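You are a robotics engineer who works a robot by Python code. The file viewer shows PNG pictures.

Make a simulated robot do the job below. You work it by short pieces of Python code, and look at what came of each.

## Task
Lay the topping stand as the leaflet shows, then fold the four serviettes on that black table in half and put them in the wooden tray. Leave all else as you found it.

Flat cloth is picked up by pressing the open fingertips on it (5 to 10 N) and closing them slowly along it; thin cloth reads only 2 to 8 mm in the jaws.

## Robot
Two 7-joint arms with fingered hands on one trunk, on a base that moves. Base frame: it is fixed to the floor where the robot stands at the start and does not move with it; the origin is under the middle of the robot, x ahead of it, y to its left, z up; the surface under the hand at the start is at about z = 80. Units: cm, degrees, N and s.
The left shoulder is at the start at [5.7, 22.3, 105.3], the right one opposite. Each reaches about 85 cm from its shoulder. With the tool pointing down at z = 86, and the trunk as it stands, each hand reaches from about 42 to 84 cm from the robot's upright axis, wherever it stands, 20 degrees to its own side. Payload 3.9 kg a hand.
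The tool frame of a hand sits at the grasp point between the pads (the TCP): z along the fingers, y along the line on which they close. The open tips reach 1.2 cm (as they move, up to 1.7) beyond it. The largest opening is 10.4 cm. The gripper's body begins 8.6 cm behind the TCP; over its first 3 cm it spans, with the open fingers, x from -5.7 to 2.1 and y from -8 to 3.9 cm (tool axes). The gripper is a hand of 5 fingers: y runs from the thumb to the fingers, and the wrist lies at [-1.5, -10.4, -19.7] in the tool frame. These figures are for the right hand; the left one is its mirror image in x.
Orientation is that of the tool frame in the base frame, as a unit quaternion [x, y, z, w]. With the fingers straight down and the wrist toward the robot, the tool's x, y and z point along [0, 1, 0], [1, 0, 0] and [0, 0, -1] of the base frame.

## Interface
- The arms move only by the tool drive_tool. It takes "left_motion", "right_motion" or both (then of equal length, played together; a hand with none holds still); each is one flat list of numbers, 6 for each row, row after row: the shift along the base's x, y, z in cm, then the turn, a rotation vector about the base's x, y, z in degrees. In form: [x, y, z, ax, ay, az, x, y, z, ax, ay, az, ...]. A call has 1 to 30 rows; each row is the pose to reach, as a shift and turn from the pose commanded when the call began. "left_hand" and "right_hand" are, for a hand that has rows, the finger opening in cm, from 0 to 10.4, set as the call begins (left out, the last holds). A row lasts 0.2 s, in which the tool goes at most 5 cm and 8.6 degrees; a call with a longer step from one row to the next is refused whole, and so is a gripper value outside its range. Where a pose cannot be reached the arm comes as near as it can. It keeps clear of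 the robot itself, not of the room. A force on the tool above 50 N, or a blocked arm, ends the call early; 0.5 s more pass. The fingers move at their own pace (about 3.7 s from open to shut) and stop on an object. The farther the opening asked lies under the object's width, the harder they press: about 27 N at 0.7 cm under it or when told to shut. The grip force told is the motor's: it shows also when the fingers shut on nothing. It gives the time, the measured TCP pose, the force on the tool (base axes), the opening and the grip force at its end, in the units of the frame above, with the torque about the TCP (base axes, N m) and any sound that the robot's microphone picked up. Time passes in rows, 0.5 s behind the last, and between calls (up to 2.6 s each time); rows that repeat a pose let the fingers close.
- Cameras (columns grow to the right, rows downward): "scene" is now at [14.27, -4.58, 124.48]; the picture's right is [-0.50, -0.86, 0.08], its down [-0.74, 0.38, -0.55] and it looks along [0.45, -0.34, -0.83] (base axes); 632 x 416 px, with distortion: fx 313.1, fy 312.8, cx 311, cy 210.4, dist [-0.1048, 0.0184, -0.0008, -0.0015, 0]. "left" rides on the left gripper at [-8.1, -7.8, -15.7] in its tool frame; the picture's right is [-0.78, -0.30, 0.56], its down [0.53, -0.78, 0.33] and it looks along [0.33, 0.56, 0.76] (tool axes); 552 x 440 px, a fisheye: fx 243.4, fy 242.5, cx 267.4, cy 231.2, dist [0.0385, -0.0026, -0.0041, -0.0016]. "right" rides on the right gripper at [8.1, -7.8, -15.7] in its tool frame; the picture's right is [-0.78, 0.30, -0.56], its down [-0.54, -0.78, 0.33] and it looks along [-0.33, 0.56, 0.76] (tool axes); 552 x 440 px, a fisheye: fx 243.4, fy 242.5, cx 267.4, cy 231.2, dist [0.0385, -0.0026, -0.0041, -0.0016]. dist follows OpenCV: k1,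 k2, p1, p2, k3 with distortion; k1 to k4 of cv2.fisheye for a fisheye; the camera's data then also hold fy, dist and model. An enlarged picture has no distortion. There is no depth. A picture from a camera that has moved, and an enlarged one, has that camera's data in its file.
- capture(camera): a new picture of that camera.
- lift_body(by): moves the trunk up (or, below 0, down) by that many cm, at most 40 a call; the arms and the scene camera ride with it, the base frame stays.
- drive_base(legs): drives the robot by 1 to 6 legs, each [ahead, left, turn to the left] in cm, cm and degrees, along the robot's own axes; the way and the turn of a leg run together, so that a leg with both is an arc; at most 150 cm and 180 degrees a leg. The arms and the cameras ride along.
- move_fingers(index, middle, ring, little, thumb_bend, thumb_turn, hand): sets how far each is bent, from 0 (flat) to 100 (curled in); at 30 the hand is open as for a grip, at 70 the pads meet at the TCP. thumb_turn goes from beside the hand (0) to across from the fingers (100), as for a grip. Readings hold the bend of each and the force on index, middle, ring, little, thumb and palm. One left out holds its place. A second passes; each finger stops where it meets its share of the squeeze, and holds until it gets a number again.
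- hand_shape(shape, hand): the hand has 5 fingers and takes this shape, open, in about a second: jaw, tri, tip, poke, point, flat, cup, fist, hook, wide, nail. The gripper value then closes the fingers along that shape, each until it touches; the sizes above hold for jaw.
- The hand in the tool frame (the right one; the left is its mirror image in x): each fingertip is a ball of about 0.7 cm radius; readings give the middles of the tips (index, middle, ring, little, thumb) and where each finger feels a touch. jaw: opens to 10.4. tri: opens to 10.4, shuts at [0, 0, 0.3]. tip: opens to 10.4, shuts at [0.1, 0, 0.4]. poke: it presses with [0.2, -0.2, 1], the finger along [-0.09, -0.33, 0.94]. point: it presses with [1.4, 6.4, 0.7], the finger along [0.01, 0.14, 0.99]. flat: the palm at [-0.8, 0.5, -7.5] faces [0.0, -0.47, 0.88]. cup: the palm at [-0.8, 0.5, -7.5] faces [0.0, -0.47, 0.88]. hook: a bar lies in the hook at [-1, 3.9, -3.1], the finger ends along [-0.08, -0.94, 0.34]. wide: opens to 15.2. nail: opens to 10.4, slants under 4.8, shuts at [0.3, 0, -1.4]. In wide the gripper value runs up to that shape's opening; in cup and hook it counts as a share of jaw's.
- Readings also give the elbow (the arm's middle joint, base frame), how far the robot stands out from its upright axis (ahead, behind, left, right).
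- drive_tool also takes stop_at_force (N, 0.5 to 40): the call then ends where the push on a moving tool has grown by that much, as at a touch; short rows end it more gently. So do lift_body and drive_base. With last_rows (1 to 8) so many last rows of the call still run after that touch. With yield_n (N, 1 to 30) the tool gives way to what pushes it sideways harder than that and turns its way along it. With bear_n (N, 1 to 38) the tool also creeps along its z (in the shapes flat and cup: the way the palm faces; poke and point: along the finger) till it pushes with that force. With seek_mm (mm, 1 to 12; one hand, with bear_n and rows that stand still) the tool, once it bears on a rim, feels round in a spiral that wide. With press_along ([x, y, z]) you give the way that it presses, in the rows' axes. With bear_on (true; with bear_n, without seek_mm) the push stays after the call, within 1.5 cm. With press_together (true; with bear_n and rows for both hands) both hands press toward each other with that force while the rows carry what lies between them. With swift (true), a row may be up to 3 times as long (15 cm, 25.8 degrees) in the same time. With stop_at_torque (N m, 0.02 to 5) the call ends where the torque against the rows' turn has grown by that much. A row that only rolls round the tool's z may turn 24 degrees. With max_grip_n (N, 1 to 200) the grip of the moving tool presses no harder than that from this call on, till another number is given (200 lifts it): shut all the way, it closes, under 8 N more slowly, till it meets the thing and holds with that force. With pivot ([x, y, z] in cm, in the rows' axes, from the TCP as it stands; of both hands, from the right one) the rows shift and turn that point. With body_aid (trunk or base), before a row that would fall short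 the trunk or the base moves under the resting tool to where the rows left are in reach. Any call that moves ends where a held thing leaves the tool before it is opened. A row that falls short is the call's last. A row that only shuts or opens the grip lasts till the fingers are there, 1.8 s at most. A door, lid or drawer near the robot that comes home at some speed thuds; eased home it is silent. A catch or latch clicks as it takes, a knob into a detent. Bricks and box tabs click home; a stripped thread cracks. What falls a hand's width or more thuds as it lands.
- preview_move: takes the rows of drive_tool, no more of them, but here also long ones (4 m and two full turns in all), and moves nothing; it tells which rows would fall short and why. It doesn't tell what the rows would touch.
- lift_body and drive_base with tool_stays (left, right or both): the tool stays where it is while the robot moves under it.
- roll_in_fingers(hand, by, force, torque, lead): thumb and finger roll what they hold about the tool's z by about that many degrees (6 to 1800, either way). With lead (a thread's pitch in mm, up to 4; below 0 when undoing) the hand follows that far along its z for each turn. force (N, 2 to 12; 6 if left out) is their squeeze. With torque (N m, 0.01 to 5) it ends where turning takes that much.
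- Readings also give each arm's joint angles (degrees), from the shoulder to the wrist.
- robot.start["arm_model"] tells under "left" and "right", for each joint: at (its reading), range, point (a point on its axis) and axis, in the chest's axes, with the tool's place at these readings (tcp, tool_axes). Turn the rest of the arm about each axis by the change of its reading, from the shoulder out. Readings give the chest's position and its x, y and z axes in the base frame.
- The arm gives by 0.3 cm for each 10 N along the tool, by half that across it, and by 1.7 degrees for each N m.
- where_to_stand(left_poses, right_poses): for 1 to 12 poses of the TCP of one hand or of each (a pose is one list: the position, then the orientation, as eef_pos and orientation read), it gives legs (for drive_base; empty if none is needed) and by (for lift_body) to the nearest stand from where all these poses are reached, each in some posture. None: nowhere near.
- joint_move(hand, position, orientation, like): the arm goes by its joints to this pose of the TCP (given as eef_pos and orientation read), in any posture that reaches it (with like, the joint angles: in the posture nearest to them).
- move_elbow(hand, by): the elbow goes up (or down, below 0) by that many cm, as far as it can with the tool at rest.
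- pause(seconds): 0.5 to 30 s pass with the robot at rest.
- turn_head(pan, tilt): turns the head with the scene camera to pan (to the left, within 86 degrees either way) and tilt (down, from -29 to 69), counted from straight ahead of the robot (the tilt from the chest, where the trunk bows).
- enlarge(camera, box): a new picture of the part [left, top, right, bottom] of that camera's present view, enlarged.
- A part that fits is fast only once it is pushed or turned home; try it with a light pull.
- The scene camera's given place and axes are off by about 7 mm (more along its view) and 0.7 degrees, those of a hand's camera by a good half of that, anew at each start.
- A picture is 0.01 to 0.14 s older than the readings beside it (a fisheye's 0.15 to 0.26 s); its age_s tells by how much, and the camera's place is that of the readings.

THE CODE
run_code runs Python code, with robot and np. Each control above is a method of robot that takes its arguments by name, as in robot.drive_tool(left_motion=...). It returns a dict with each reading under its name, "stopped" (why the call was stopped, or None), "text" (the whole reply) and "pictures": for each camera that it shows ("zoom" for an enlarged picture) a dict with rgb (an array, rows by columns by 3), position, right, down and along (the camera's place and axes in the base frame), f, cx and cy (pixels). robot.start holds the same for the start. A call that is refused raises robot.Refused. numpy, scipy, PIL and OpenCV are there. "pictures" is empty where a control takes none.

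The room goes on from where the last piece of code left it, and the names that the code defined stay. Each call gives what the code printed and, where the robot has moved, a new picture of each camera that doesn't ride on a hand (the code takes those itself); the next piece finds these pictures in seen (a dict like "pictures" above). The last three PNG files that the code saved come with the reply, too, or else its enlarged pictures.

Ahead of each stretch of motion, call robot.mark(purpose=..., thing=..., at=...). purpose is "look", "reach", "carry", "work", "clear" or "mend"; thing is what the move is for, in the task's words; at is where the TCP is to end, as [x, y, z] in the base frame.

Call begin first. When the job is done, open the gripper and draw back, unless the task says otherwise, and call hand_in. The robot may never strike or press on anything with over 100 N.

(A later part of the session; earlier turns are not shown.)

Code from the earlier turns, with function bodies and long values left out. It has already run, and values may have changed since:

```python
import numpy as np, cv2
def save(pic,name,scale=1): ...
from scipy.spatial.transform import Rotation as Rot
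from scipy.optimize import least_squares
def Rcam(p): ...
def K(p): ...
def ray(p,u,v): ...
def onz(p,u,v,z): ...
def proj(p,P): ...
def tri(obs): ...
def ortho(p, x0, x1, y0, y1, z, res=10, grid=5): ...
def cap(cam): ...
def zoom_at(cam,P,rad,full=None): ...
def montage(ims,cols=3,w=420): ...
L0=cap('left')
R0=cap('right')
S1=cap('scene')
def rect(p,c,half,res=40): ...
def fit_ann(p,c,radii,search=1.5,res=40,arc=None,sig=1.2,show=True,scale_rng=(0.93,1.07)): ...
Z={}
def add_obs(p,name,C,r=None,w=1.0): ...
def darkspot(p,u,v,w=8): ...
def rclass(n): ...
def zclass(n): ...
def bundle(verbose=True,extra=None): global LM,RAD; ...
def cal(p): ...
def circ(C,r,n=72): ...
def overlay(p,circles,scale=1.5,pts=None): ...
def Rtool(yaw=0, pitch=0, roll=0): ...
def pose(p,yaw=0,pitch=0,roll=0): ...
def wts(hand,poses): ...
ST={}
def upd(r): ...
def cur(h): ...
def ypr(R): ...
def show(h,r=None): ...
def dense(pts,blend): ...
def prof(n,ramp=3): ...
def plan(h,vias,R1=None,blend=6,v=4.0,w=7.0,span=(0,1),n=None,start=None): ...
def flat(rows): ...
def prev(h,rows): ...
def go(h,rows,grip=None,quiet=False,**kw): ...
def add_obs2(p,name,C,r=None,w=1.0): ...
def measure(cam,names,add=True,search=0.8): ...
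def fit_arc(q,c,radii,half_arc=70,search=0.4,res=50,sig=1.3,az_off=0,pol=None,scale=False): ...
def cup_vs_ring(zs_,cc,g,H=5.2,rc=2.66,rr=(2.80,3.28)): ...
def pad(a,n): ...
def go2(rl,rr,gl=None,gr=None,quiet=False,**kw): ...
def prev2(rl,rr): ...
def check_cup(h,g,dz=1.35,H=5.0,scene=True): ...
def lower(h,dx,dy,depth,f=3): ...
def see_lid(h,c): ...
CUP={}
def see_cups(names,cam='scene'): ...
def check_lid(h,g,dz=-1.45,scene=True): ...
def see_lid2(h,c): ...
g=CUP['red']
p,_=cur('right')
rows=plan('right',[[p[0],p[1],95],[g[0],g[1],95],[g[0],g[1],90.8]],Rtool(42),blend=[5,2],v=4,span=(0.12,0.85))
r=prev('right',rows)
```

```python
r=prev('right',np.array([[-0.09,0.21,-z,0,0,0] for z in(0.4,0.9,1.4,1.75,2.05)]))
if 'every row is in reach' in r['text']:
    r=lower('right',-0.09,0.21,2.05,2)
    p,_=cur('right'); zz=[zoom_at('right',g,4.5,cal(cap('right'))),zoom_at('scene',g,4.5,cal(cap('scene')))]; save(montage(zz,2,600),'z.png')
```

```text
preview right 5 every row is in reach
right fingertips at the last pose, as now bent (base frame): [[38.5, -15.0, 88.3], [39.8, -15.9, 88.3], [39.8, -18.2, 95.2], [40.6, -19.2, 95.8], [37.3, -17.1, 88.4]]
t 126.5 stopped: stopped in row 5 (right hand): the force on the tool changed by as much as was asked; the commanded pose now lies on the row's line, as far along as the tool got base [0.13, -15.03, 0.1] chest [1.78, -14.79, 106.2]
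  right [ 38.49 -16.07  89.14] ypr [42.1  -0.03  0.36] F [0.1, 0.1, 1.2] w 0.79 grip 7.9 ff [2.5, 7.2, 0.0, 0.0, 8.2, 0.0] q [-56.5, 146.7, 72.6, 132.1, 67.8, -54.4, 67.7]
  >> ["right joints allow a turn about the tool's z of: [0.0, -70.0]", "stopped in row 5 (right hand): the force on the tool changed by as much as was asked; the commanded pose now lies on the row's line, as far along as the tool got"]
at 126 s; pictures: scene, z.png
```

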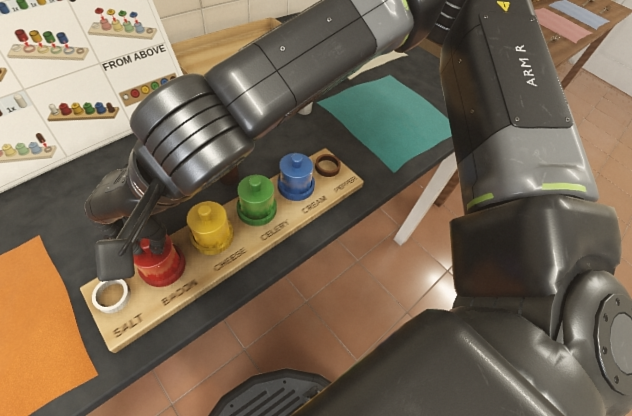

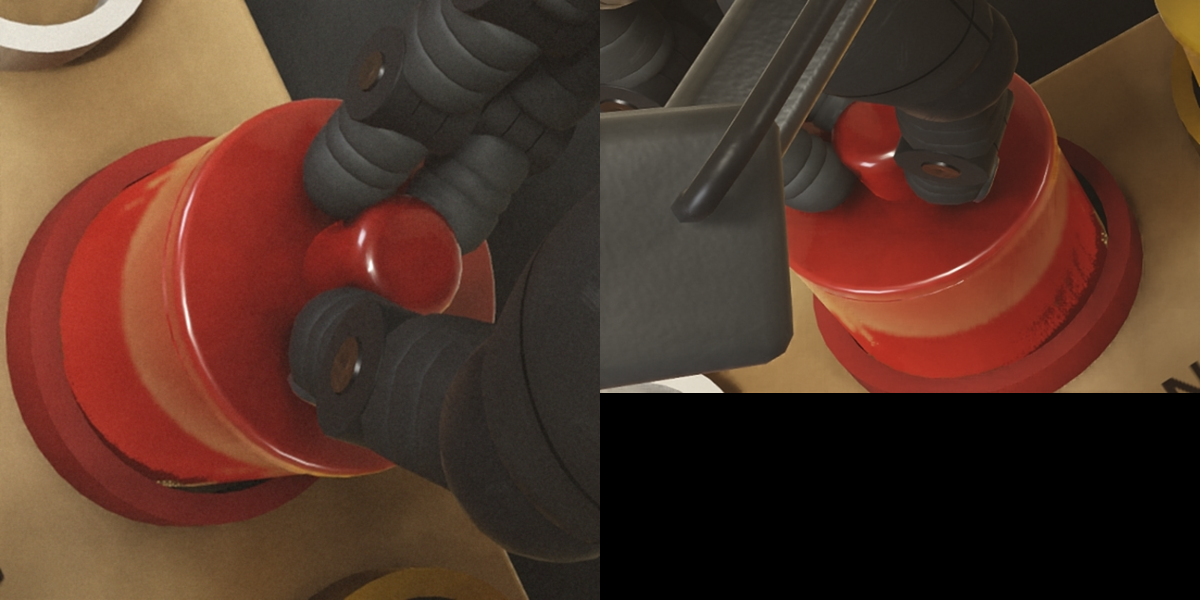

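```python
robot.mark(purpose='clear',thing='red lid',at=[38.5,-16.1,94])
go('right',np.zeros((1,6)),3.5,quiet=True)
c=LM['top_pepper'].copy(); print(c); p,_=cur('right')
robot.mark(purpose='reach',thing='pepper shaker',at=[float(c[0]),float(c[1]),84.9])
rows=plan('right',[[p[0],p[1],95],[c[0],c[1],94],[c[0],c[1],84.9]],Rtool(15),blend=[2.5,4],v=3.0,span=(0.2,0.8)); r=prev('right',rows)
if 'every row is in reach' in r['text']:
    go('right',rows,5.8)
    z=zoom_at('right',c-[0,0,3],5,cal(cap('right'))); save(overlay(z,[(c,1.2),(c-[0,0,1.05],1.72),([c[0],c[1],80.28],1.72)],1.3,[c]),'z.png')
```

```text
[ 50.09 -33.1   86.77]
preview right 15 every row is in reach
right fingertips at the last pose, as now bent (base frame): [[52.3, -31.6, 84.5], [52.7, -33.3, 84.5], [50.0, -35.7, 90.5], [50.1, -36.8, 91.1], [47.6, -33.8, 84.6]]
t 131.5 stopped: None base [0.13, -15.03, 0.1] chest [1.9, -14.87, 105.96]
  right [ 50.05 -33.11  84.9 ] ypr [15.11 -0.16  0.02] F [0.2, -0.1, -0.2] w 5.96 grip 0.0 ff [0.0, 0.0, 0.0, 0.1, 0.0, 0.0] q [-51.2, 129.4, 52.6, 121.0, 62.9, -48.4, 67.0]
  >> ["right joints allow a turn about the tool's z of: [60.0, -120.0]"]
at 132 s; pictures: scene, z.png
```

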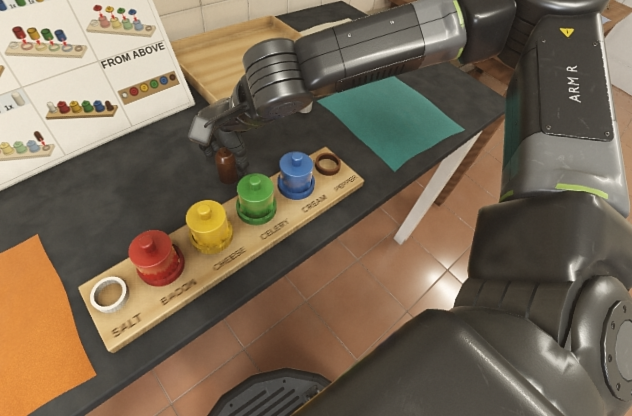

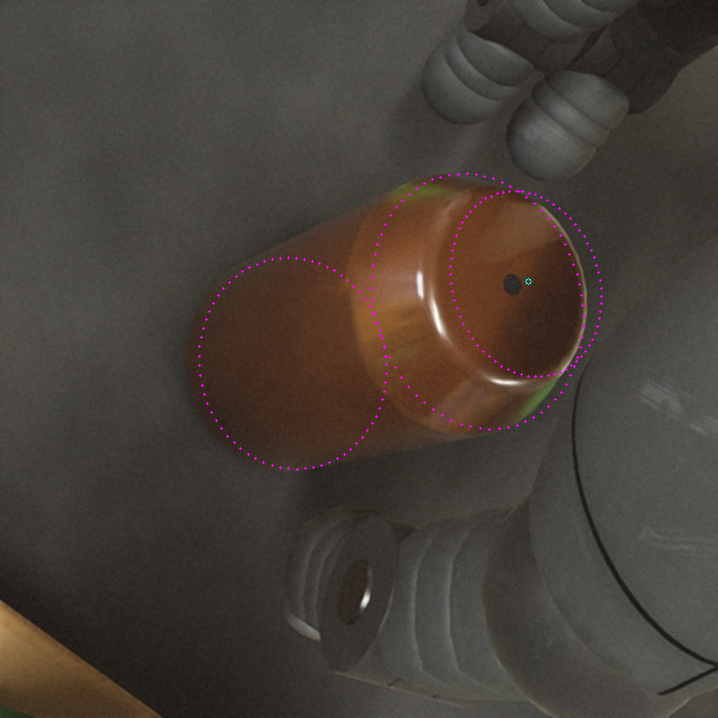

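```python
C=onz(cal(z),512.5/1.3,284.5/1.3,c[2]); print(C, C-cur('right')[0])
d=(C-cur('right')[0])*0.8; d[2]=0
r=go('right',np.array([list(d)+[0,0,0]]*4),0,max_grip_n=8)
if ST['right_grasp_force']<5: r=go('right',np.zeros((2,6)),0)
print(ST['right_fingertips']); assert 2.3<ST['right_width']<3.6
g=LM['ring_pepper']; p,_=cur('right')
robot.mark(purpose='carry',thing='pepper shaker',at=[float(g[0]),float(g[1]),86.9])
rows=plan('right',[[p[0],p[1],90.5],[50.5,-47,91],[g[0]+0.05,g[1]-0.05,91],[g[0]+0.05,g[1]-0.05,88.9]],Rtool(10),blend=[3,6,1.5],v=3,span=(0.15,0.9)); r=prev('right',rows); print(rows[:,:3]+p)
```

```text
[ 49.89 -32.94  86.77] [-0.16  0.17  1.87]
t 132.8 stopped: None base [0.14, -15.03, 0.1] chest [1.9, -14.87, 105.96]
  right [ 49.95 -33.01  84.88] ypr [15.11 -0.16  0.02] F [0.0, -0.2, 0.6] w 2.7 grip 2.2 ff [1.0, 1.4, 0.1, 0.0, 2.3, 0.0] q [-51.2, 129.4, 52.7, 121.2, 62.7, -48.5, 67.4]
  >> ["right joints allow a turn about the tool's z of: [60.0, -120.0]"]
t 134.4 stopped: None base [0.13, -15.03, 0.1] chest [1.91, -14.87, 105.96]
  right [ 49.96 -32.92  84.9 ] ypr [15.11 -0.16  0.02] F [-0.1, -0.7, -0.2] w 2.84 grip 8.1 ff [4.1, 4.7, 0.0, 0.1, 8.5, 0.1] q [-51.2, 129.6, 52.7, 121.2, 62.8, -48.6, 67.5]
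  >> ["right joints allow a turn about the tool's z of: [60.0, -120.0]"]
[[0.9, 1.99, 0.4], [-0.94, 2.1, 0.43], [-2.49, -0.61, -6.49], [-3.72, -0.61, -6.99], [-0.02, -2.43, 0.25]]
preview right 13 every row is in reach
right fingertips at the last pose, as now bent (base frame): [[43.4, -48.2, 88.5], [43.8, -50.0, 88.5], [41.3, -52.0, 95.4], [41.5, -53.2, 95.9], [39.2, -49.9, 88.6]]
[[ 49.96 -32.92  85.37]
 [ 49.96 -32.92  86.76]
 [ 49.97 -33.2   89.05]
 [ 50.05 -35.39  90.56]
 [ 50.16 -38.18  90.69]
 [ 50.27 -40.97  90.79]
 [ 50.08 -43.74  90.88]
 [ 49.   -46.29  90.96]
 [ 46.79 -47.95  91.  ]
 [ 44.11 -48.74  91.  ]
 [ 41.95 -49.33  90.65]
 [ 41.55 -49.43  89.37]
 [ 41.55 -49.43  88.9 ]]
at 134 s; pictures: scene
```

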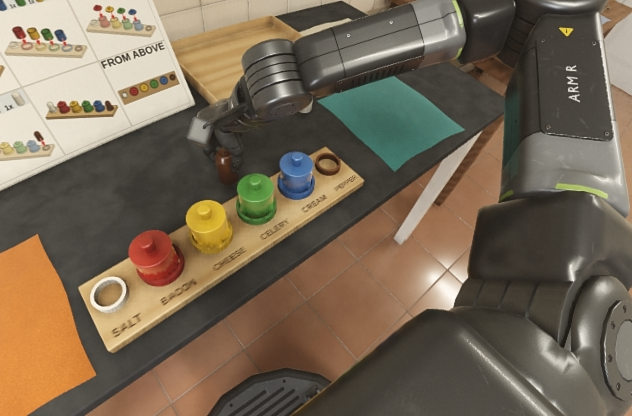

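```python
go('right',rows)
def check_sh(h,g,dz=-4.62,scene=True):
    p,_=cur(h); cc=p+[0,0,dz]; zz=[zoom_at(h,p-[0,0,2.5],5,cal(cap(h)))]
    if scene: zz.append(zoom_at('scene',p-[0,0,2.5],5.2,cal(cap('scene'))))
    ims=[]; out=[]
    for z in zz:
        q=cal(z)
        G,s1,i1,_=fit_arc(q,g,(1.9,2.39),80,search=0.35,res=70,sig=1.8); B,s2,i2,_=fit_arc(q,cc,(1.74,),70,search=0.3,res=70,sig=1.8)
        print(z['cam'],'ring',G,round(s1,2),'bottom',B,round(s2,2),'=> bottom-ring',(B-G)[:2]); ims+=[np.clip(i1*1.6,0,255).astype(np.uint8),np.clip(i2*1.6,0,255).astype(np.uint8),z['rgb']]; out.append((G,B))
    save(montage(ims,3,420),'m.png'); return out,zz
o,zz=check_sh('right',g)
```

```text
t 138.0 stopped: None base [0.13, -15.03, 0.1] chest [1.79, -14.95, 106.02]
  right [ 41.57 -49.43  88.96] ypr [10.14  0.31 -0.19] F [0.4, 0.1, -1.1] w 2.84 grip 8.0 ff [4.2, 4.7, 0.0, 0.0, 8.6, 0.1] q [-30.2, 88.0, 47.5, 130.3, 74.9, -64.7, 32.1]
  >> ["right joints allow a turn about the tool's z of: [130.0, -200.0]"]
right ring [ 41.63 -49.33  83.37] 0.56 bottom [ 41.52 -49.48  84.34] 0.77 => bottom-ring [-0.11 -0.15]
scene ring [ 41.5  -49.42  83.37] 0.66 bottom [ 41.55 -49.55  84.34] 0.6 => bottom-ring [ 0.06 -0.13]
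at 138 s; pictures: scene, m.png
```

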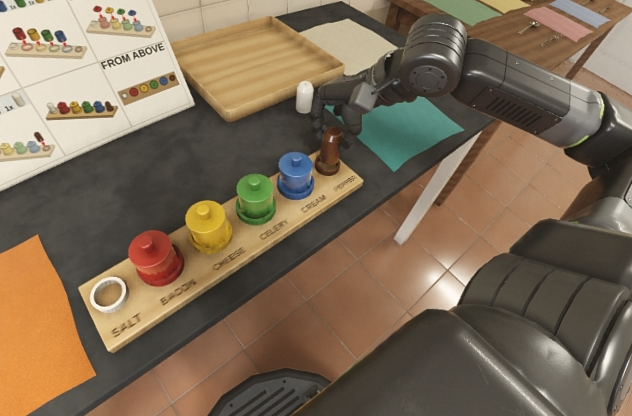

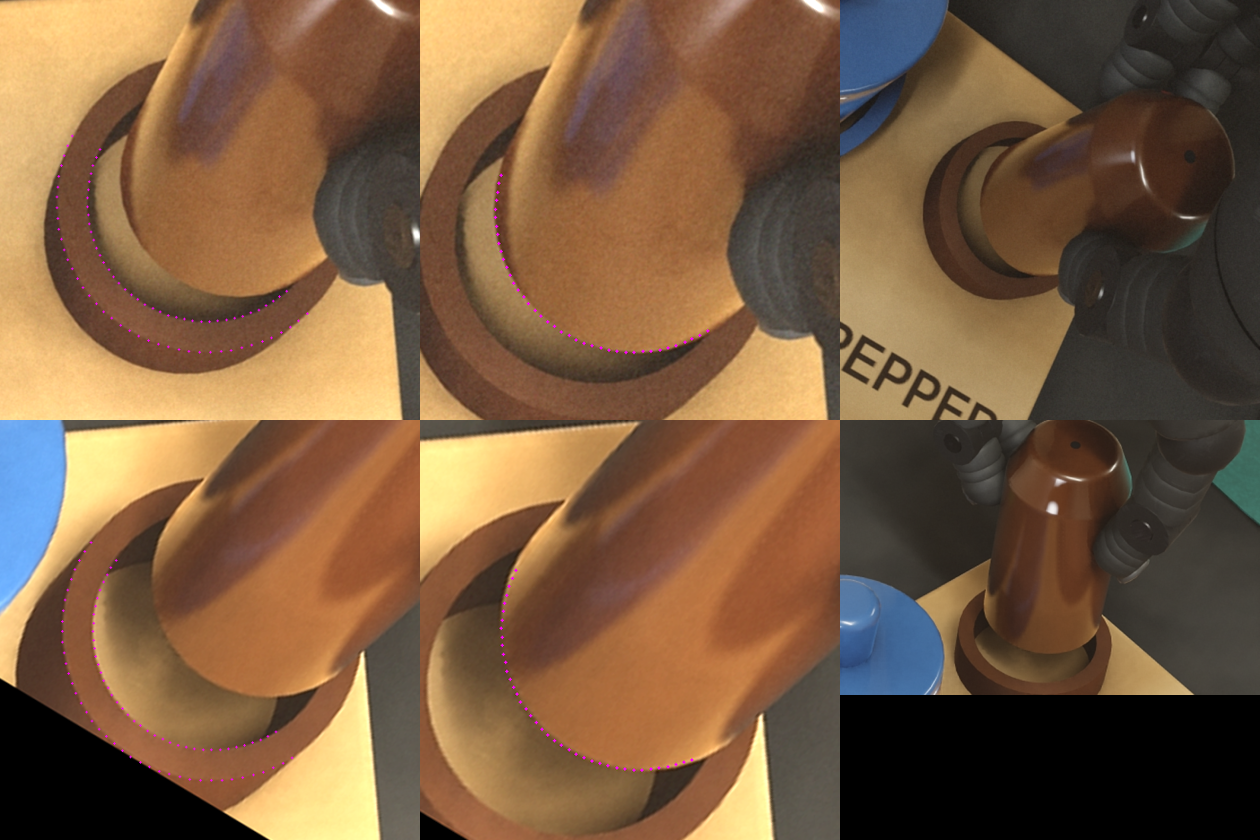

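```python
r=lower('right',0.04,0.12,2.4,2.5)
p,_=cur('right'); zz=[zoom_at('right',g+[0,0,1],4.5,cal(cap('right'))),zoom_at('scene',g+[0,0,1],4.5,cal(cap('scene')))]; save(montage(zz,2,600),'z.png')
AM=robot.start['arm_model']
def fk(h,q,chest=None):
    m=AM[h]; T=np.eye(4); pts=[]
    for i in range(7):
        a=np.array(m['axis'][i]); a=a/np.linalg.norm(a); pt=np.array(m['point'][i]); Rj=Rot.from_rotvec(a*np.radians(q[i]-m['at'][i])).as_matrix()
        pts.append(T[:3,:3]@pt+T[:3,3]); J=np.eye(4); J[:3,:3]=Rj; J[:3,3]=pt-Rj@pt; T=T@J
    cp,cR=chest or (np.array(ST['chest position']),np.array(ST['chest axes']).T)
    return cp+cR@(T[:3,:3]@np.array(m['tcp'])+T[:3,3]),cR@T[:3,:3]@np.array(m['tool_axes']).T,cp+np.array(pts)@cR.T
print(fk('right',ST['right_joint angles'])[:2],cur('right')); print(fk('left',ST['left_joint angles'])[:2],cur('left'))
```

```text
t 139.9 stopped: stopped in row 6 (right hand): the force on the tool changed by as much as was asked; the commanded pose now lies on the row's line, as far along as the tool got base [0.13, -15.03, 0.1] chest [1.8, -14.94, 106.02]
  right [ 41.62 -49.27  86.84] ypr [ 9.98  0.15 -0.18] F [0.0, -0.2, 0.2] w 2.68 grip 7.5 ff [3.5, 4.7, 0.1, 0.0, 8.4, 0.1] q [-31.9, 87.9, 44.6, 130.7, 71.3, -61.6, 33.5]
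  >> ["right joints allow a turn about the tool's z of: [130.0, -210.0]", "stopped in row 6 (right hand): the force on the tool changed by as much as was asked; the commanded pose now lies on the row's line, as far along as the tool got"]
(array([ 41.54, -49.08,  86.97]), array([[-0.17,  0.98,  0.  ],
       [ 0.98,  0.17, -0.01],
       [-0.01,  0.  , -1.  ]])) (array([ 41.62, -49.27,  86.84]), array([[-0.17,  0.98,  0.  ],
       [ 0.98,  0.17, -0.  ],
       [-0.  ,  0.  , -1.  ]]))
(array([44.93, 22.16, 98.08]), array([[ 0.01,  1.  ,  0.  ],
       [ 1.  , -0.01, -0.  ],
       [-0.  ,  0.  , -1.  ]])) (array([44.96, 21.94, 98.04]), array([[ 0.01,  1.  ,  0.  ],
       [ 1.  , -0.01,  0.  ],
       [ 0.  ,  0.  , -1.  ]]))
at 140 s; pictures: scene, z.png
```

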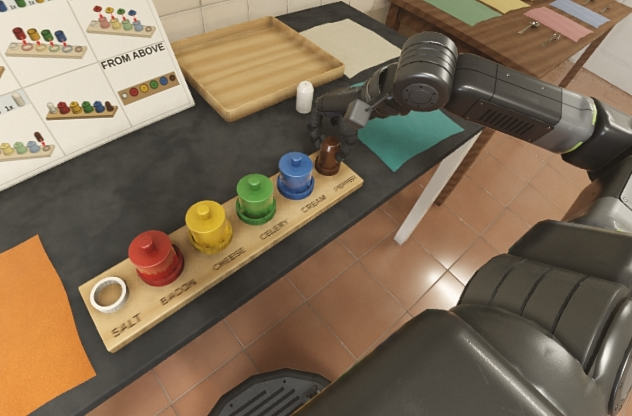

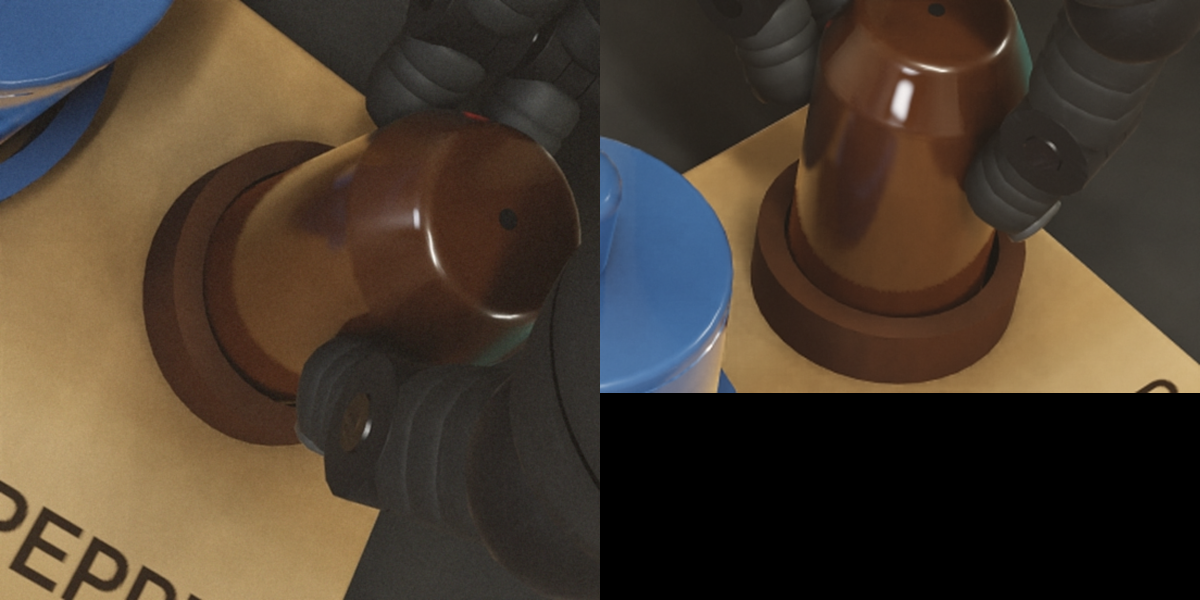

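```python
zt=Z['S4','tray']; save(zt,'z1.png',2)
save(ortho(cal(zt),58,102,-104,-30,83.3,res=16,grid=5),'o1.png')
save(np.hstack([ortho(cal(L0),60,100,-75,-35,83.3,res=14,grid=5),ortho(cal(R0),60,100,-75,-35,83.3,res=14,grid=5)]),'o2.png')
```

```text
at 140 s; pictures: z1.png, o1.png, o2.png
```

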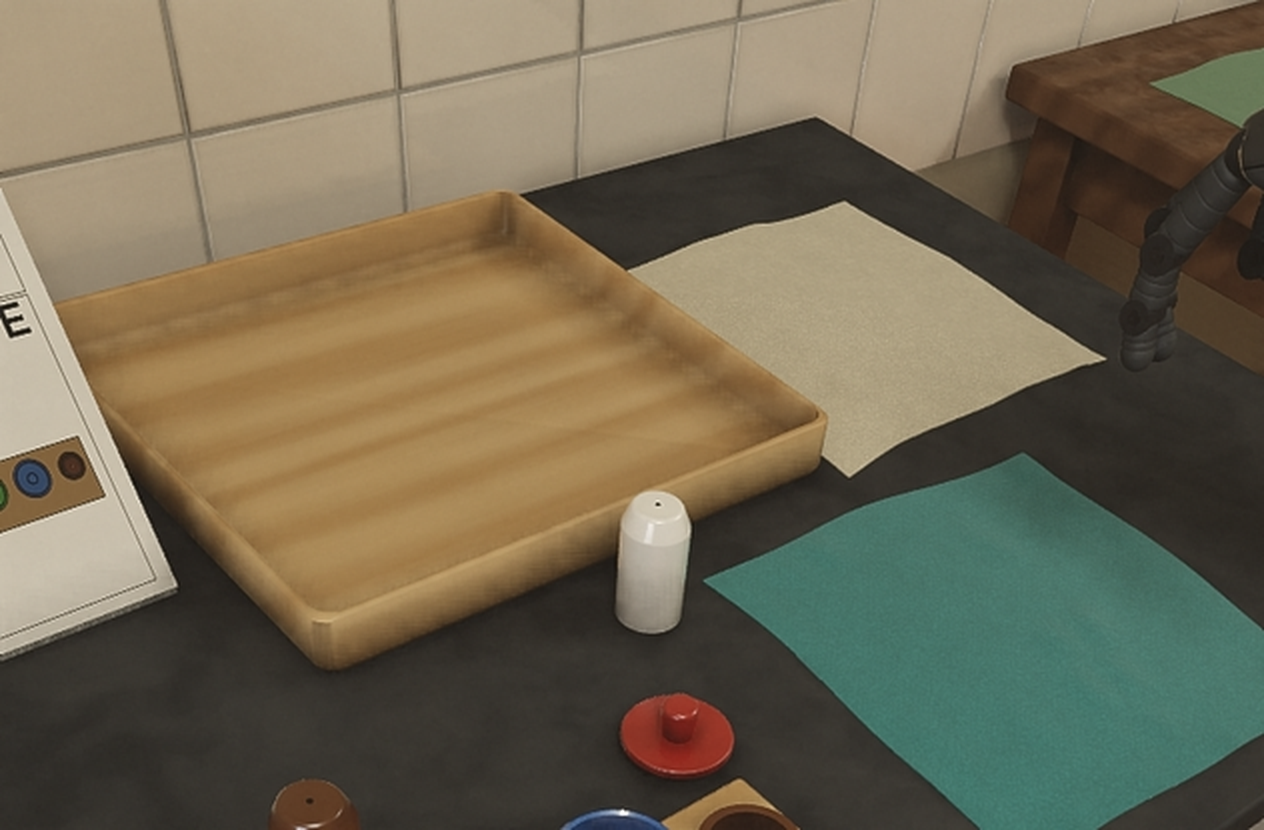

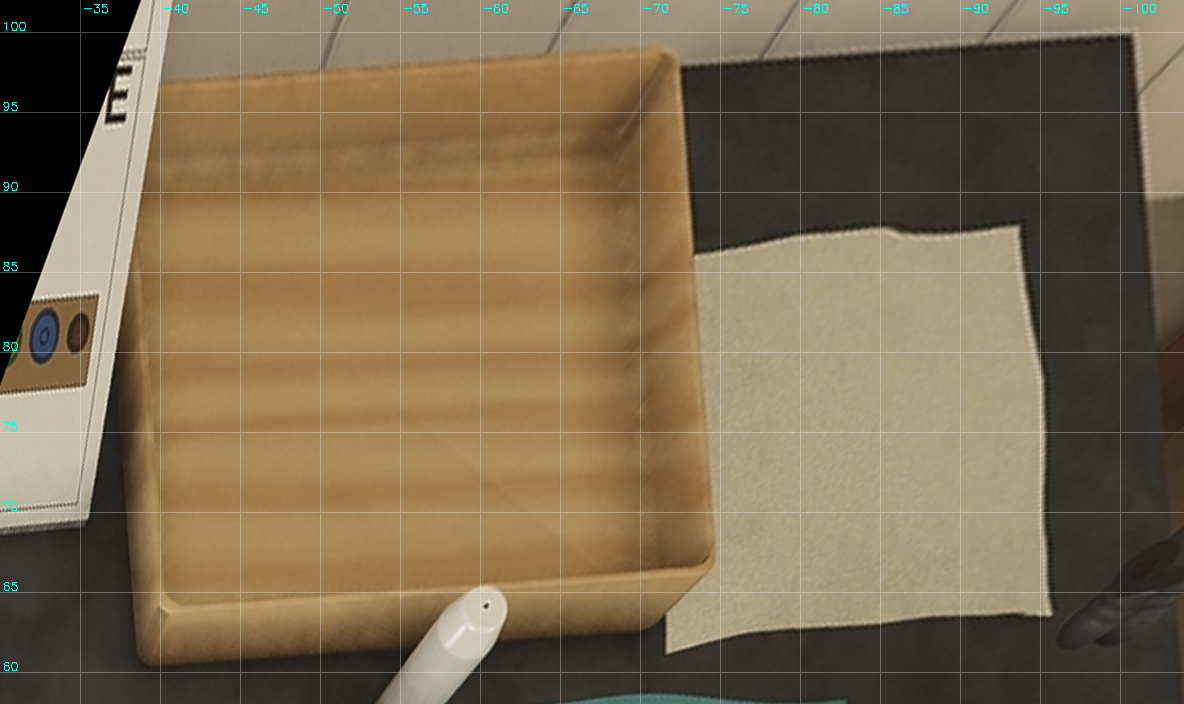

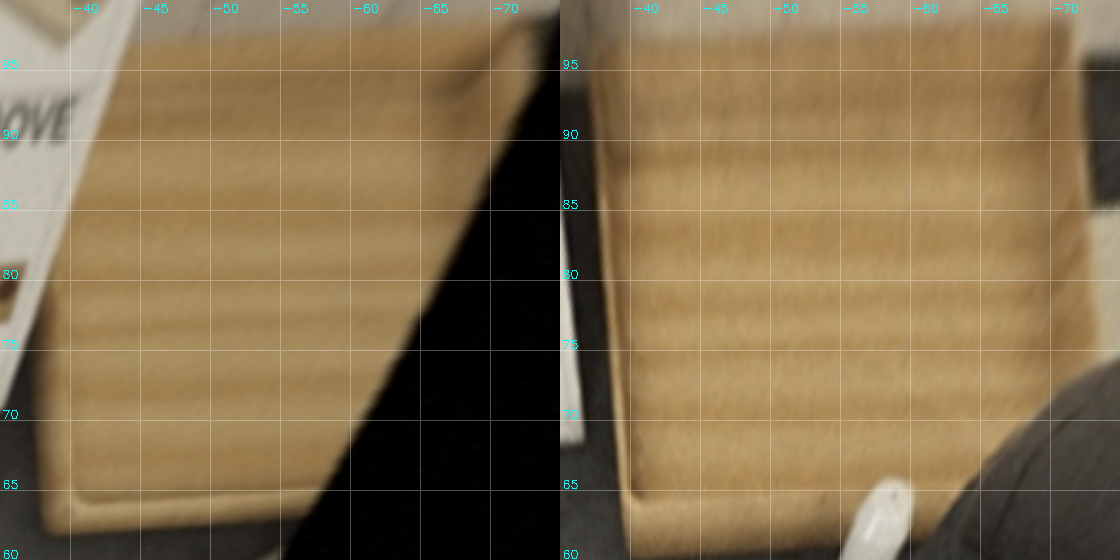

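```python
robot.mark(purpose='clear',thing='pepper shaker',at=[41.6,-49.3,93])
go('right',np.zeros((1,6)),5.4,quiet=True)
c=LM['top_salt'].copy(); print(c); p,_=cur('right')
robot.mark(purpose='reach',thing='salt shaker',at=[float(c[0]),float(c[1]),84.9])
rows=plan('right',[[p[0],p[1],93.5],[c[0],c[1],93.5],[c[0],c[1],84.9]],Rtool(15),blend=[2.5,3.5],v=3.2,span=(0.2,0.8)); r=prev('right',rows)
if 'every row is in reach' in r['text']:
    go('right',rows)
    z=zoom_at('right',c-[0,0,3],5,cal(cap('right'))); save(overlay(z,[(c,1.2),(c-[0,0,1.05],1.72),([c[0],c[1],80.28],1.72)],1.3,[c]),'z.png')
    u,v=proj(cal(z),c)[0]; uv=darkspot(z,u,v,30); C=onz(cal(z),*uv,c[2]); print(C,C-cur('right')[0])
```

```text
[ 59.82 -56.94  86.77]
preview right 14 every row is in reach
right fingertips at the last pose, as now bent (base frame): [[62.8, -55.2, 84.5], [63.3, -56.8, 84.5], [59.9, -59.5, 90.6], [60.0, -60.6, 91.1], [56.3, -57.8, 84.6]]
t 145.5 stopped: None base [0.13, -15.03, 0.1] chest [1.91, -14.94, 105.97]
  right [ 59.8  -56.96  84.91] ypr [14.95 -0.09 -0.07] F [0.2, -0.1, 0.2] w 5.47 grip 0.1 ff [0.0, 0.1, 0.0, 0.0, 0.0, 0.0] q [-51.8, 118.1, 46.2, 81.7, 108.5, -37.8, -3.9]
  >> ["right joints allow a turn about the tool's z of: [120.0, -60.0]"]
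[ 59.92 -57.13  86.77] [ 0.12 -0.17  1.86]
at 146 s; pictures: scene, z.png
```

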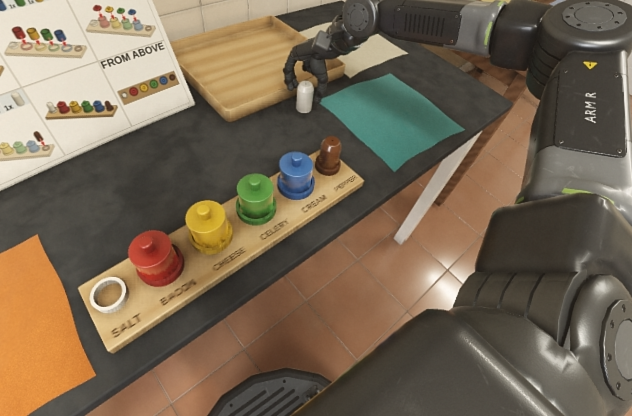

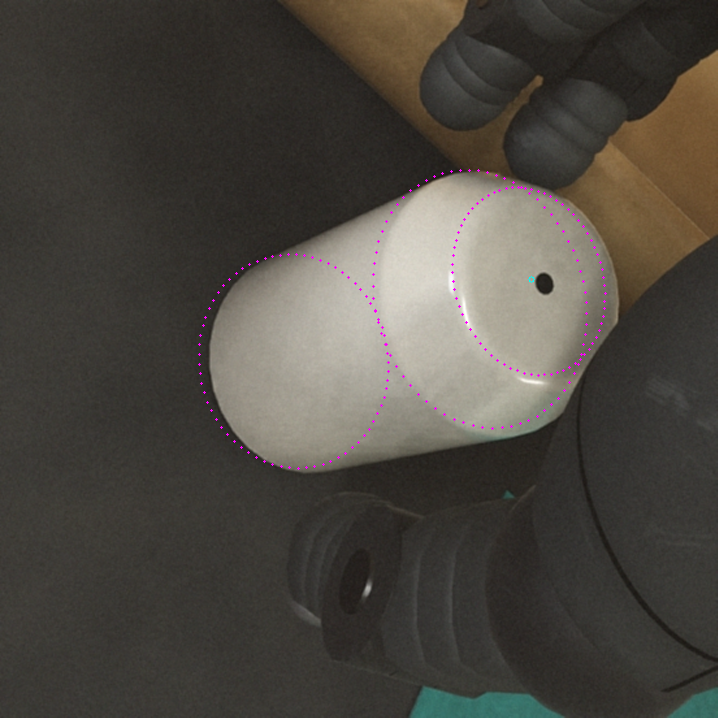

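```python
def chest_at(bx,by,hd=0):
    Rz=Rot.from_euler('z',hd,degrees=True).as_matrix()
    return np.array([bx,by,0])+Rz@np.array([1.7,0,105.95]), Rz@np.array([[0.9865,0,-0.164],[0,1,0],[0.164,0,0.9865]]).T
def ik(h,p,R,chest,q0,margin=3):
    rng=np.array(AM[h]['range']); lo=rng[:,0]+margin; hi=rng[:,1]-margin; q0=np.clip(np.array(q0,float),lo+.01,hi-.01)
    mid=(lo+hi)/2; hw=(hi-lo)/2
    def res(q):
        P,Rr,_=fk(h,q,chest)
        return np.concatenate([P-p,Rot.from_matrix(Rr@R.T).as_rotvec(degrees=True)*0.3,0.001*(q-q0),0.15*((q-mid)/hw)**5])
    o=least_squares(res,q0,bounds=(lo,hi),max_nfev=60); e=np.linalg.norm(o.fun[:6])
    return o.x,e,fk(h,o.x,chest)[2][3]
qA=[-45,130,45,120,70,-50,60]; qB=[105,30,-85,110,60,-85,80]
for bx,by in[(0,10),(-5,10)]:
    ch=chest_at(bx,by)
    for nm,h,p,R in[('salt','right',[38,-8.6,87],Rtool(15)),('oR','right',[42.9,1,81.4],Rtool(10)),('oL','left',[41.5,22,81.4],Rtool(0)),('upR','right',[50,0,100],Rtool(10)),('upL','left',[49,21,100],Rtool(0))]:
        for q0 in(qA,qB):
            q,e,el=ik(h,np.array(p),R,ch,q0); print((bx,by),nm,np.round(q),round(e,2),el)
```

```text
(0, 10) salt [-33. 123.  40. 141.  66. -52.  74.] 1.36 [ 19.35 -38.83 118.52]
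(0, 10) salt [ 68.  61. -50. 141.  62. -89.  55.] 1.37 [ 20.92 -40.02  97.62]
(0, 10) oR [-61. 144.  60. 132.  49. -66.  99.] 0.01 [ 31.9  -29.91 113.6 ]
(0, 10) oR [ 97.  42. -96. 132.  46. -81.  86.] 0.0 [ 31.29 -32.43 103.94]
(0, 10) oL [-59. 144.  57. 136.  49. -72. 110.] 0.01 [ 31.35  50.71 114.51]
(0, 10) oL [ 100.   43. -101.  136.   46.  -86.   97.] 0.0 [ 30.84  53.52 105.33]
(0, 10) upR [-44. 142.  73. 113.  85. -69.  67.] 0.0 [ 27.53 -30.91 120.93]
(0, 10) upR [120.  40. -88. 113.  78. -82.  65.] 0.0 [ 30.24 -31.58 114.85]
(0, 10) upL [-44. 143.  75. 115.  83. -76.  79.] 0.0 [ 27.83  50.83 121.1 ]
(0, 10) upL [125.  38. -93. 115.  78. -85.  77.] 0.0 [ 29.86  51.4  116.85]
(-5, 10) salt [-37. 125.  43. 135.  62. -50.  74.] 0.0 [ 16.1  -38.02 118.18]
(-5, 10) salt [ 99.  64. -87. 135.  61. -72.  61.] 0.0 [ 16.63 -40.7  105.56]
(-5, 10) oR [-63. 144.  61. 122.  52. -61.  91.] 0.15 [ 27.13 -29.89 112.86]
(-5, 10) oR [ 95.  41. -94. 122.  48. -76.  78.] 0.0 [ 26.67 -31.88 103.32]
(-5, 10) oL [-59. 144.  57. 126.  52. -67. 102.] 0.01 [ 26.61  50.49 114.22]
(-5, 10) oL [ 98.  43. -97. 126.  47. -82.  89.] 0.0 [ 26.07  53.23 104.35]
(-5, 10) upR [-52. 144.  79. 102.  82. -71.  59.] 0.01 [ 25.16 -29.7  118.18]
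(-5, 10) upR [117.  37. -87. 102.  76. -80.  57.] 0.0 [ 26.81 -29.94 113.79]
(-5, 10) upL [-59. 144.  89. 105.  75. -83.  70.] 0.18 [ 26.35  50.23 115.39]
(-5, 10) upL [121.  36. -91. 104.  75. -83.  70.] 0.0 [ 26.44  49.98 115.58]
at 146 s; pictures: none, as the robot has not moved
```

```python
print('washer',onz(cal(S1),165/2,365/2,85),onz(cal(S1),20/2,190/2,85))
d=(C-cur('right')[0])*0.8; d[2]=0
r=go('right',np.array([list(d)+[0,0,0]]*6),0,max_grip_n=8)
if ST['right_grasp_force']<5: r=go('right',np.zeros((2,6)),0)
print(ST['right_fingertips']); assert 2.3<ST['right_width']<3.6
g=LM['ring_salt']; p,_=cur('right'); print(g)
robot.mark(purpose='carry',thing='salt shaker',at=[float(g[0]),float(g[1]),86.9])
rows=plan('right',[[p[0],p[1],96],[g[0]+4,g[1]-23,97]],Rtool(15),blend=[6],v=4); r=prev('right',rows)
assert 'every row is in reach' in r['text']
go('right',rows)
r=upd(robot.drive_base(legs=[[-4,23,0]])); show(['left','right'],r)
rows=plan('right',[[g[0],g[1],88.9]],Rtool(15),v=3); r=prev('right',rows)
assert 'every row is in reach' in r['text']
go('right',rows); o,zz=check_sh('right',g)
```

```text
washer [25.94 73.78 85.  ] [ 38.61 150.24  85.  ]
t 147.2 stopped: None base [0.13, -15.03, 0.1] chest [1.91, -14.95, 105.96]
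  right [ 59.81 -57.05  84.87] ypr [14.95 -0.09 -0.07] F [-0.1, -0.3, 0.0] w 2.68 grip 8.1 ff [3.9, 4.8, 0.1, 0.0, 8.6, 0.0] q [-52.0, 118.1, 46.3, 81.5, 108.6, -37.8, -4.2]
  >> ["right joints allow a turn about the tool's z of: [120.0, -60.0]"]
[[0.86, 1.88, 0.33], [-0.84, 2.01, 0.44], [-2.43, -0.67, -5.92], [-3.6, -0.77, -6.5], [0.02, -2.49, 0.28]]
[37.98 -8.63 83.37]
preview right 14 every row is in reach
right fingertips at the last pose, as now bent (base frame): [[43.7, -30.3, 96.6], [44.2, -31.9, 96.5], [42.0, -34.2, 102.9], [42.2, -35.3, 103.5], [39.6, -32.3, 96.7]]
t 151.0 stopped: None base [0.13, -15.03, 0.1] chest [1.81, -14.86, 106.09]
  right [ 42.08 -31.61  97.04] ypr [14.95 -0.09 -0.07] F [-0.1, -0.6, -1.1] w 2.7 grip 8.0 ff [3.1, 4.7, 0.0, 0.1, 8.3, 0.0] q [-21.9, 129.3, 48.4, 132.7, 87.1, -54.5, 64.6]
  >> ["right joints allow a turn about the tool's z of: [70.0, -160.0]"]
t 153.3 stopped: None base [-3.92, 8.37, -0.1] chest [-2.12, 8.59, 106.09]
  left [41.08 45.48 97.99] ypr [-0.4   0.   -0.16] F [0.0, 0.1, -0.1] w 3.37 grip 0.0 ff [0.1, 0.0, 0.0, 0.1, 0.0, 0.0] q [110.1, 83.5, -76.7, 119.6, 81.3, -80.2, 36.2]
  right [38.16 -8.16 97.04] ypr [14.95 -0.16  0.02] F [0.1, -0.1, -0.9] w 2.48 grip 7.7 ff [3.4, 4.6, 0.0, 0.0, 8.1, 0.1] q [-21.9, 129.2, 48.4, 132.7, 87.1, -54.4, 64.7]
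preview right 6 every row is in reach
right fingertips at the last pose, as now bent (base frame): [[39.6, -7.3, 88.5], [40.1, -9.0, 88.4], [38.2, -11.2, 95.5], [38.3, -12.4, 96.0], [35.5, -9.3, 88.6]]
t 154.7 stopped: None base [-3.92, 8.37, -0.1] chest [-2.08, 8.51, 106.09]
  right [37.98 -8.77 88.87] ypr [14.95 -0.07  0.09] F [0.0, -0.3, -0.7] w 2.48 grip 8.1 ff [3.5, 4.4, 0.1, 0.0, 8.2, 0.1] q [-32.0, 129.2, 42.0, 137.4, 65.4, -49.9, 78.1]
  >> ["right joints allow a turn about the tool's z of: [70.0, -160.0]"]
right ring [37.76 -8.58 83.37] 0.86 bottom [37.8  -8.84 84.25] 1.05 => bottom-ring [ 0.04 -0.27]
scene ring [37.93 -8.62 83.37] 0.86 bottom [37.83 -8.9  84.25] 1.05 => bottom-ring [-0.1  -0.28]
at 155 s; pictures: scene, m.png
```

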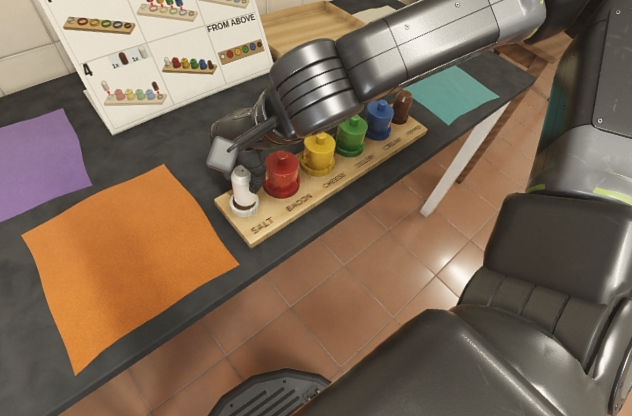

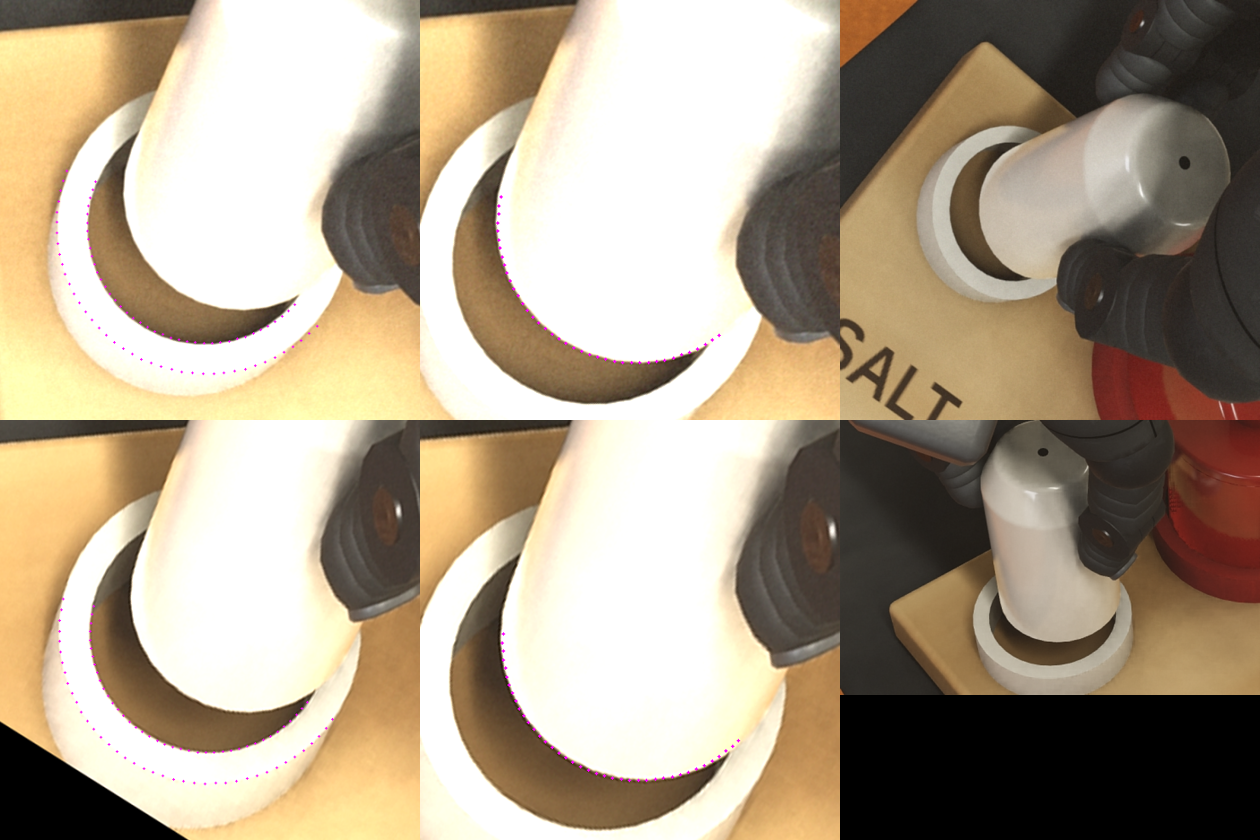

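```python
r=lower('right',0.02,0.25,2.35,2.5)
p,_=cur('right'); zz=[zoom_at('right',g+[0,0,1],4.5,cal(cap('right'))),zoom_at('scene',g+[0,0,1],4.5,cal(cap('scene')))]; save(montage(zz,2,600),'z.png')
S5=cap('scene'); z=robot.enlarge(camera='scene',box=[10,150,260,385])['pictures']['zoom']; z['cam']='scene'; Z['S5','orange']=z
save(ortho(cal(z),24,60,-10,30,80.35,res=22,grid=5),'o1.png')
```

```text
t 156.5 stopped: stopped in row 5 (right hand): the force on the tool changed by as much as was asked; the commanded pose now lies on the row's line, as far along as the tool got base [-3.92, 8.37, -0.1] chest [-2.09, 8.52, 106.08]
  right [38.05 -8.48 86.86] ypr [14.95 -0.07  0.09] F [-0.3, 0.2, 0.2] w 2.54 grip 8.1 ff [4.0, 4.7, 0.1, 0.0, 8.8, 0.0] q [-36.0, 130.2, 41.5, 137.6, 59.5, -49.7, 82.2]
  >> ["right joints allow a turn about the tool's z of: [70.0, -30.0]", "stopped in row 5 (right hand): the force on the tool changed by as much as was asked; the commanded pose now lies on the row's line, as far along as the tool got"]
at 156 s; pictures: scene, z.png, o1.png
```

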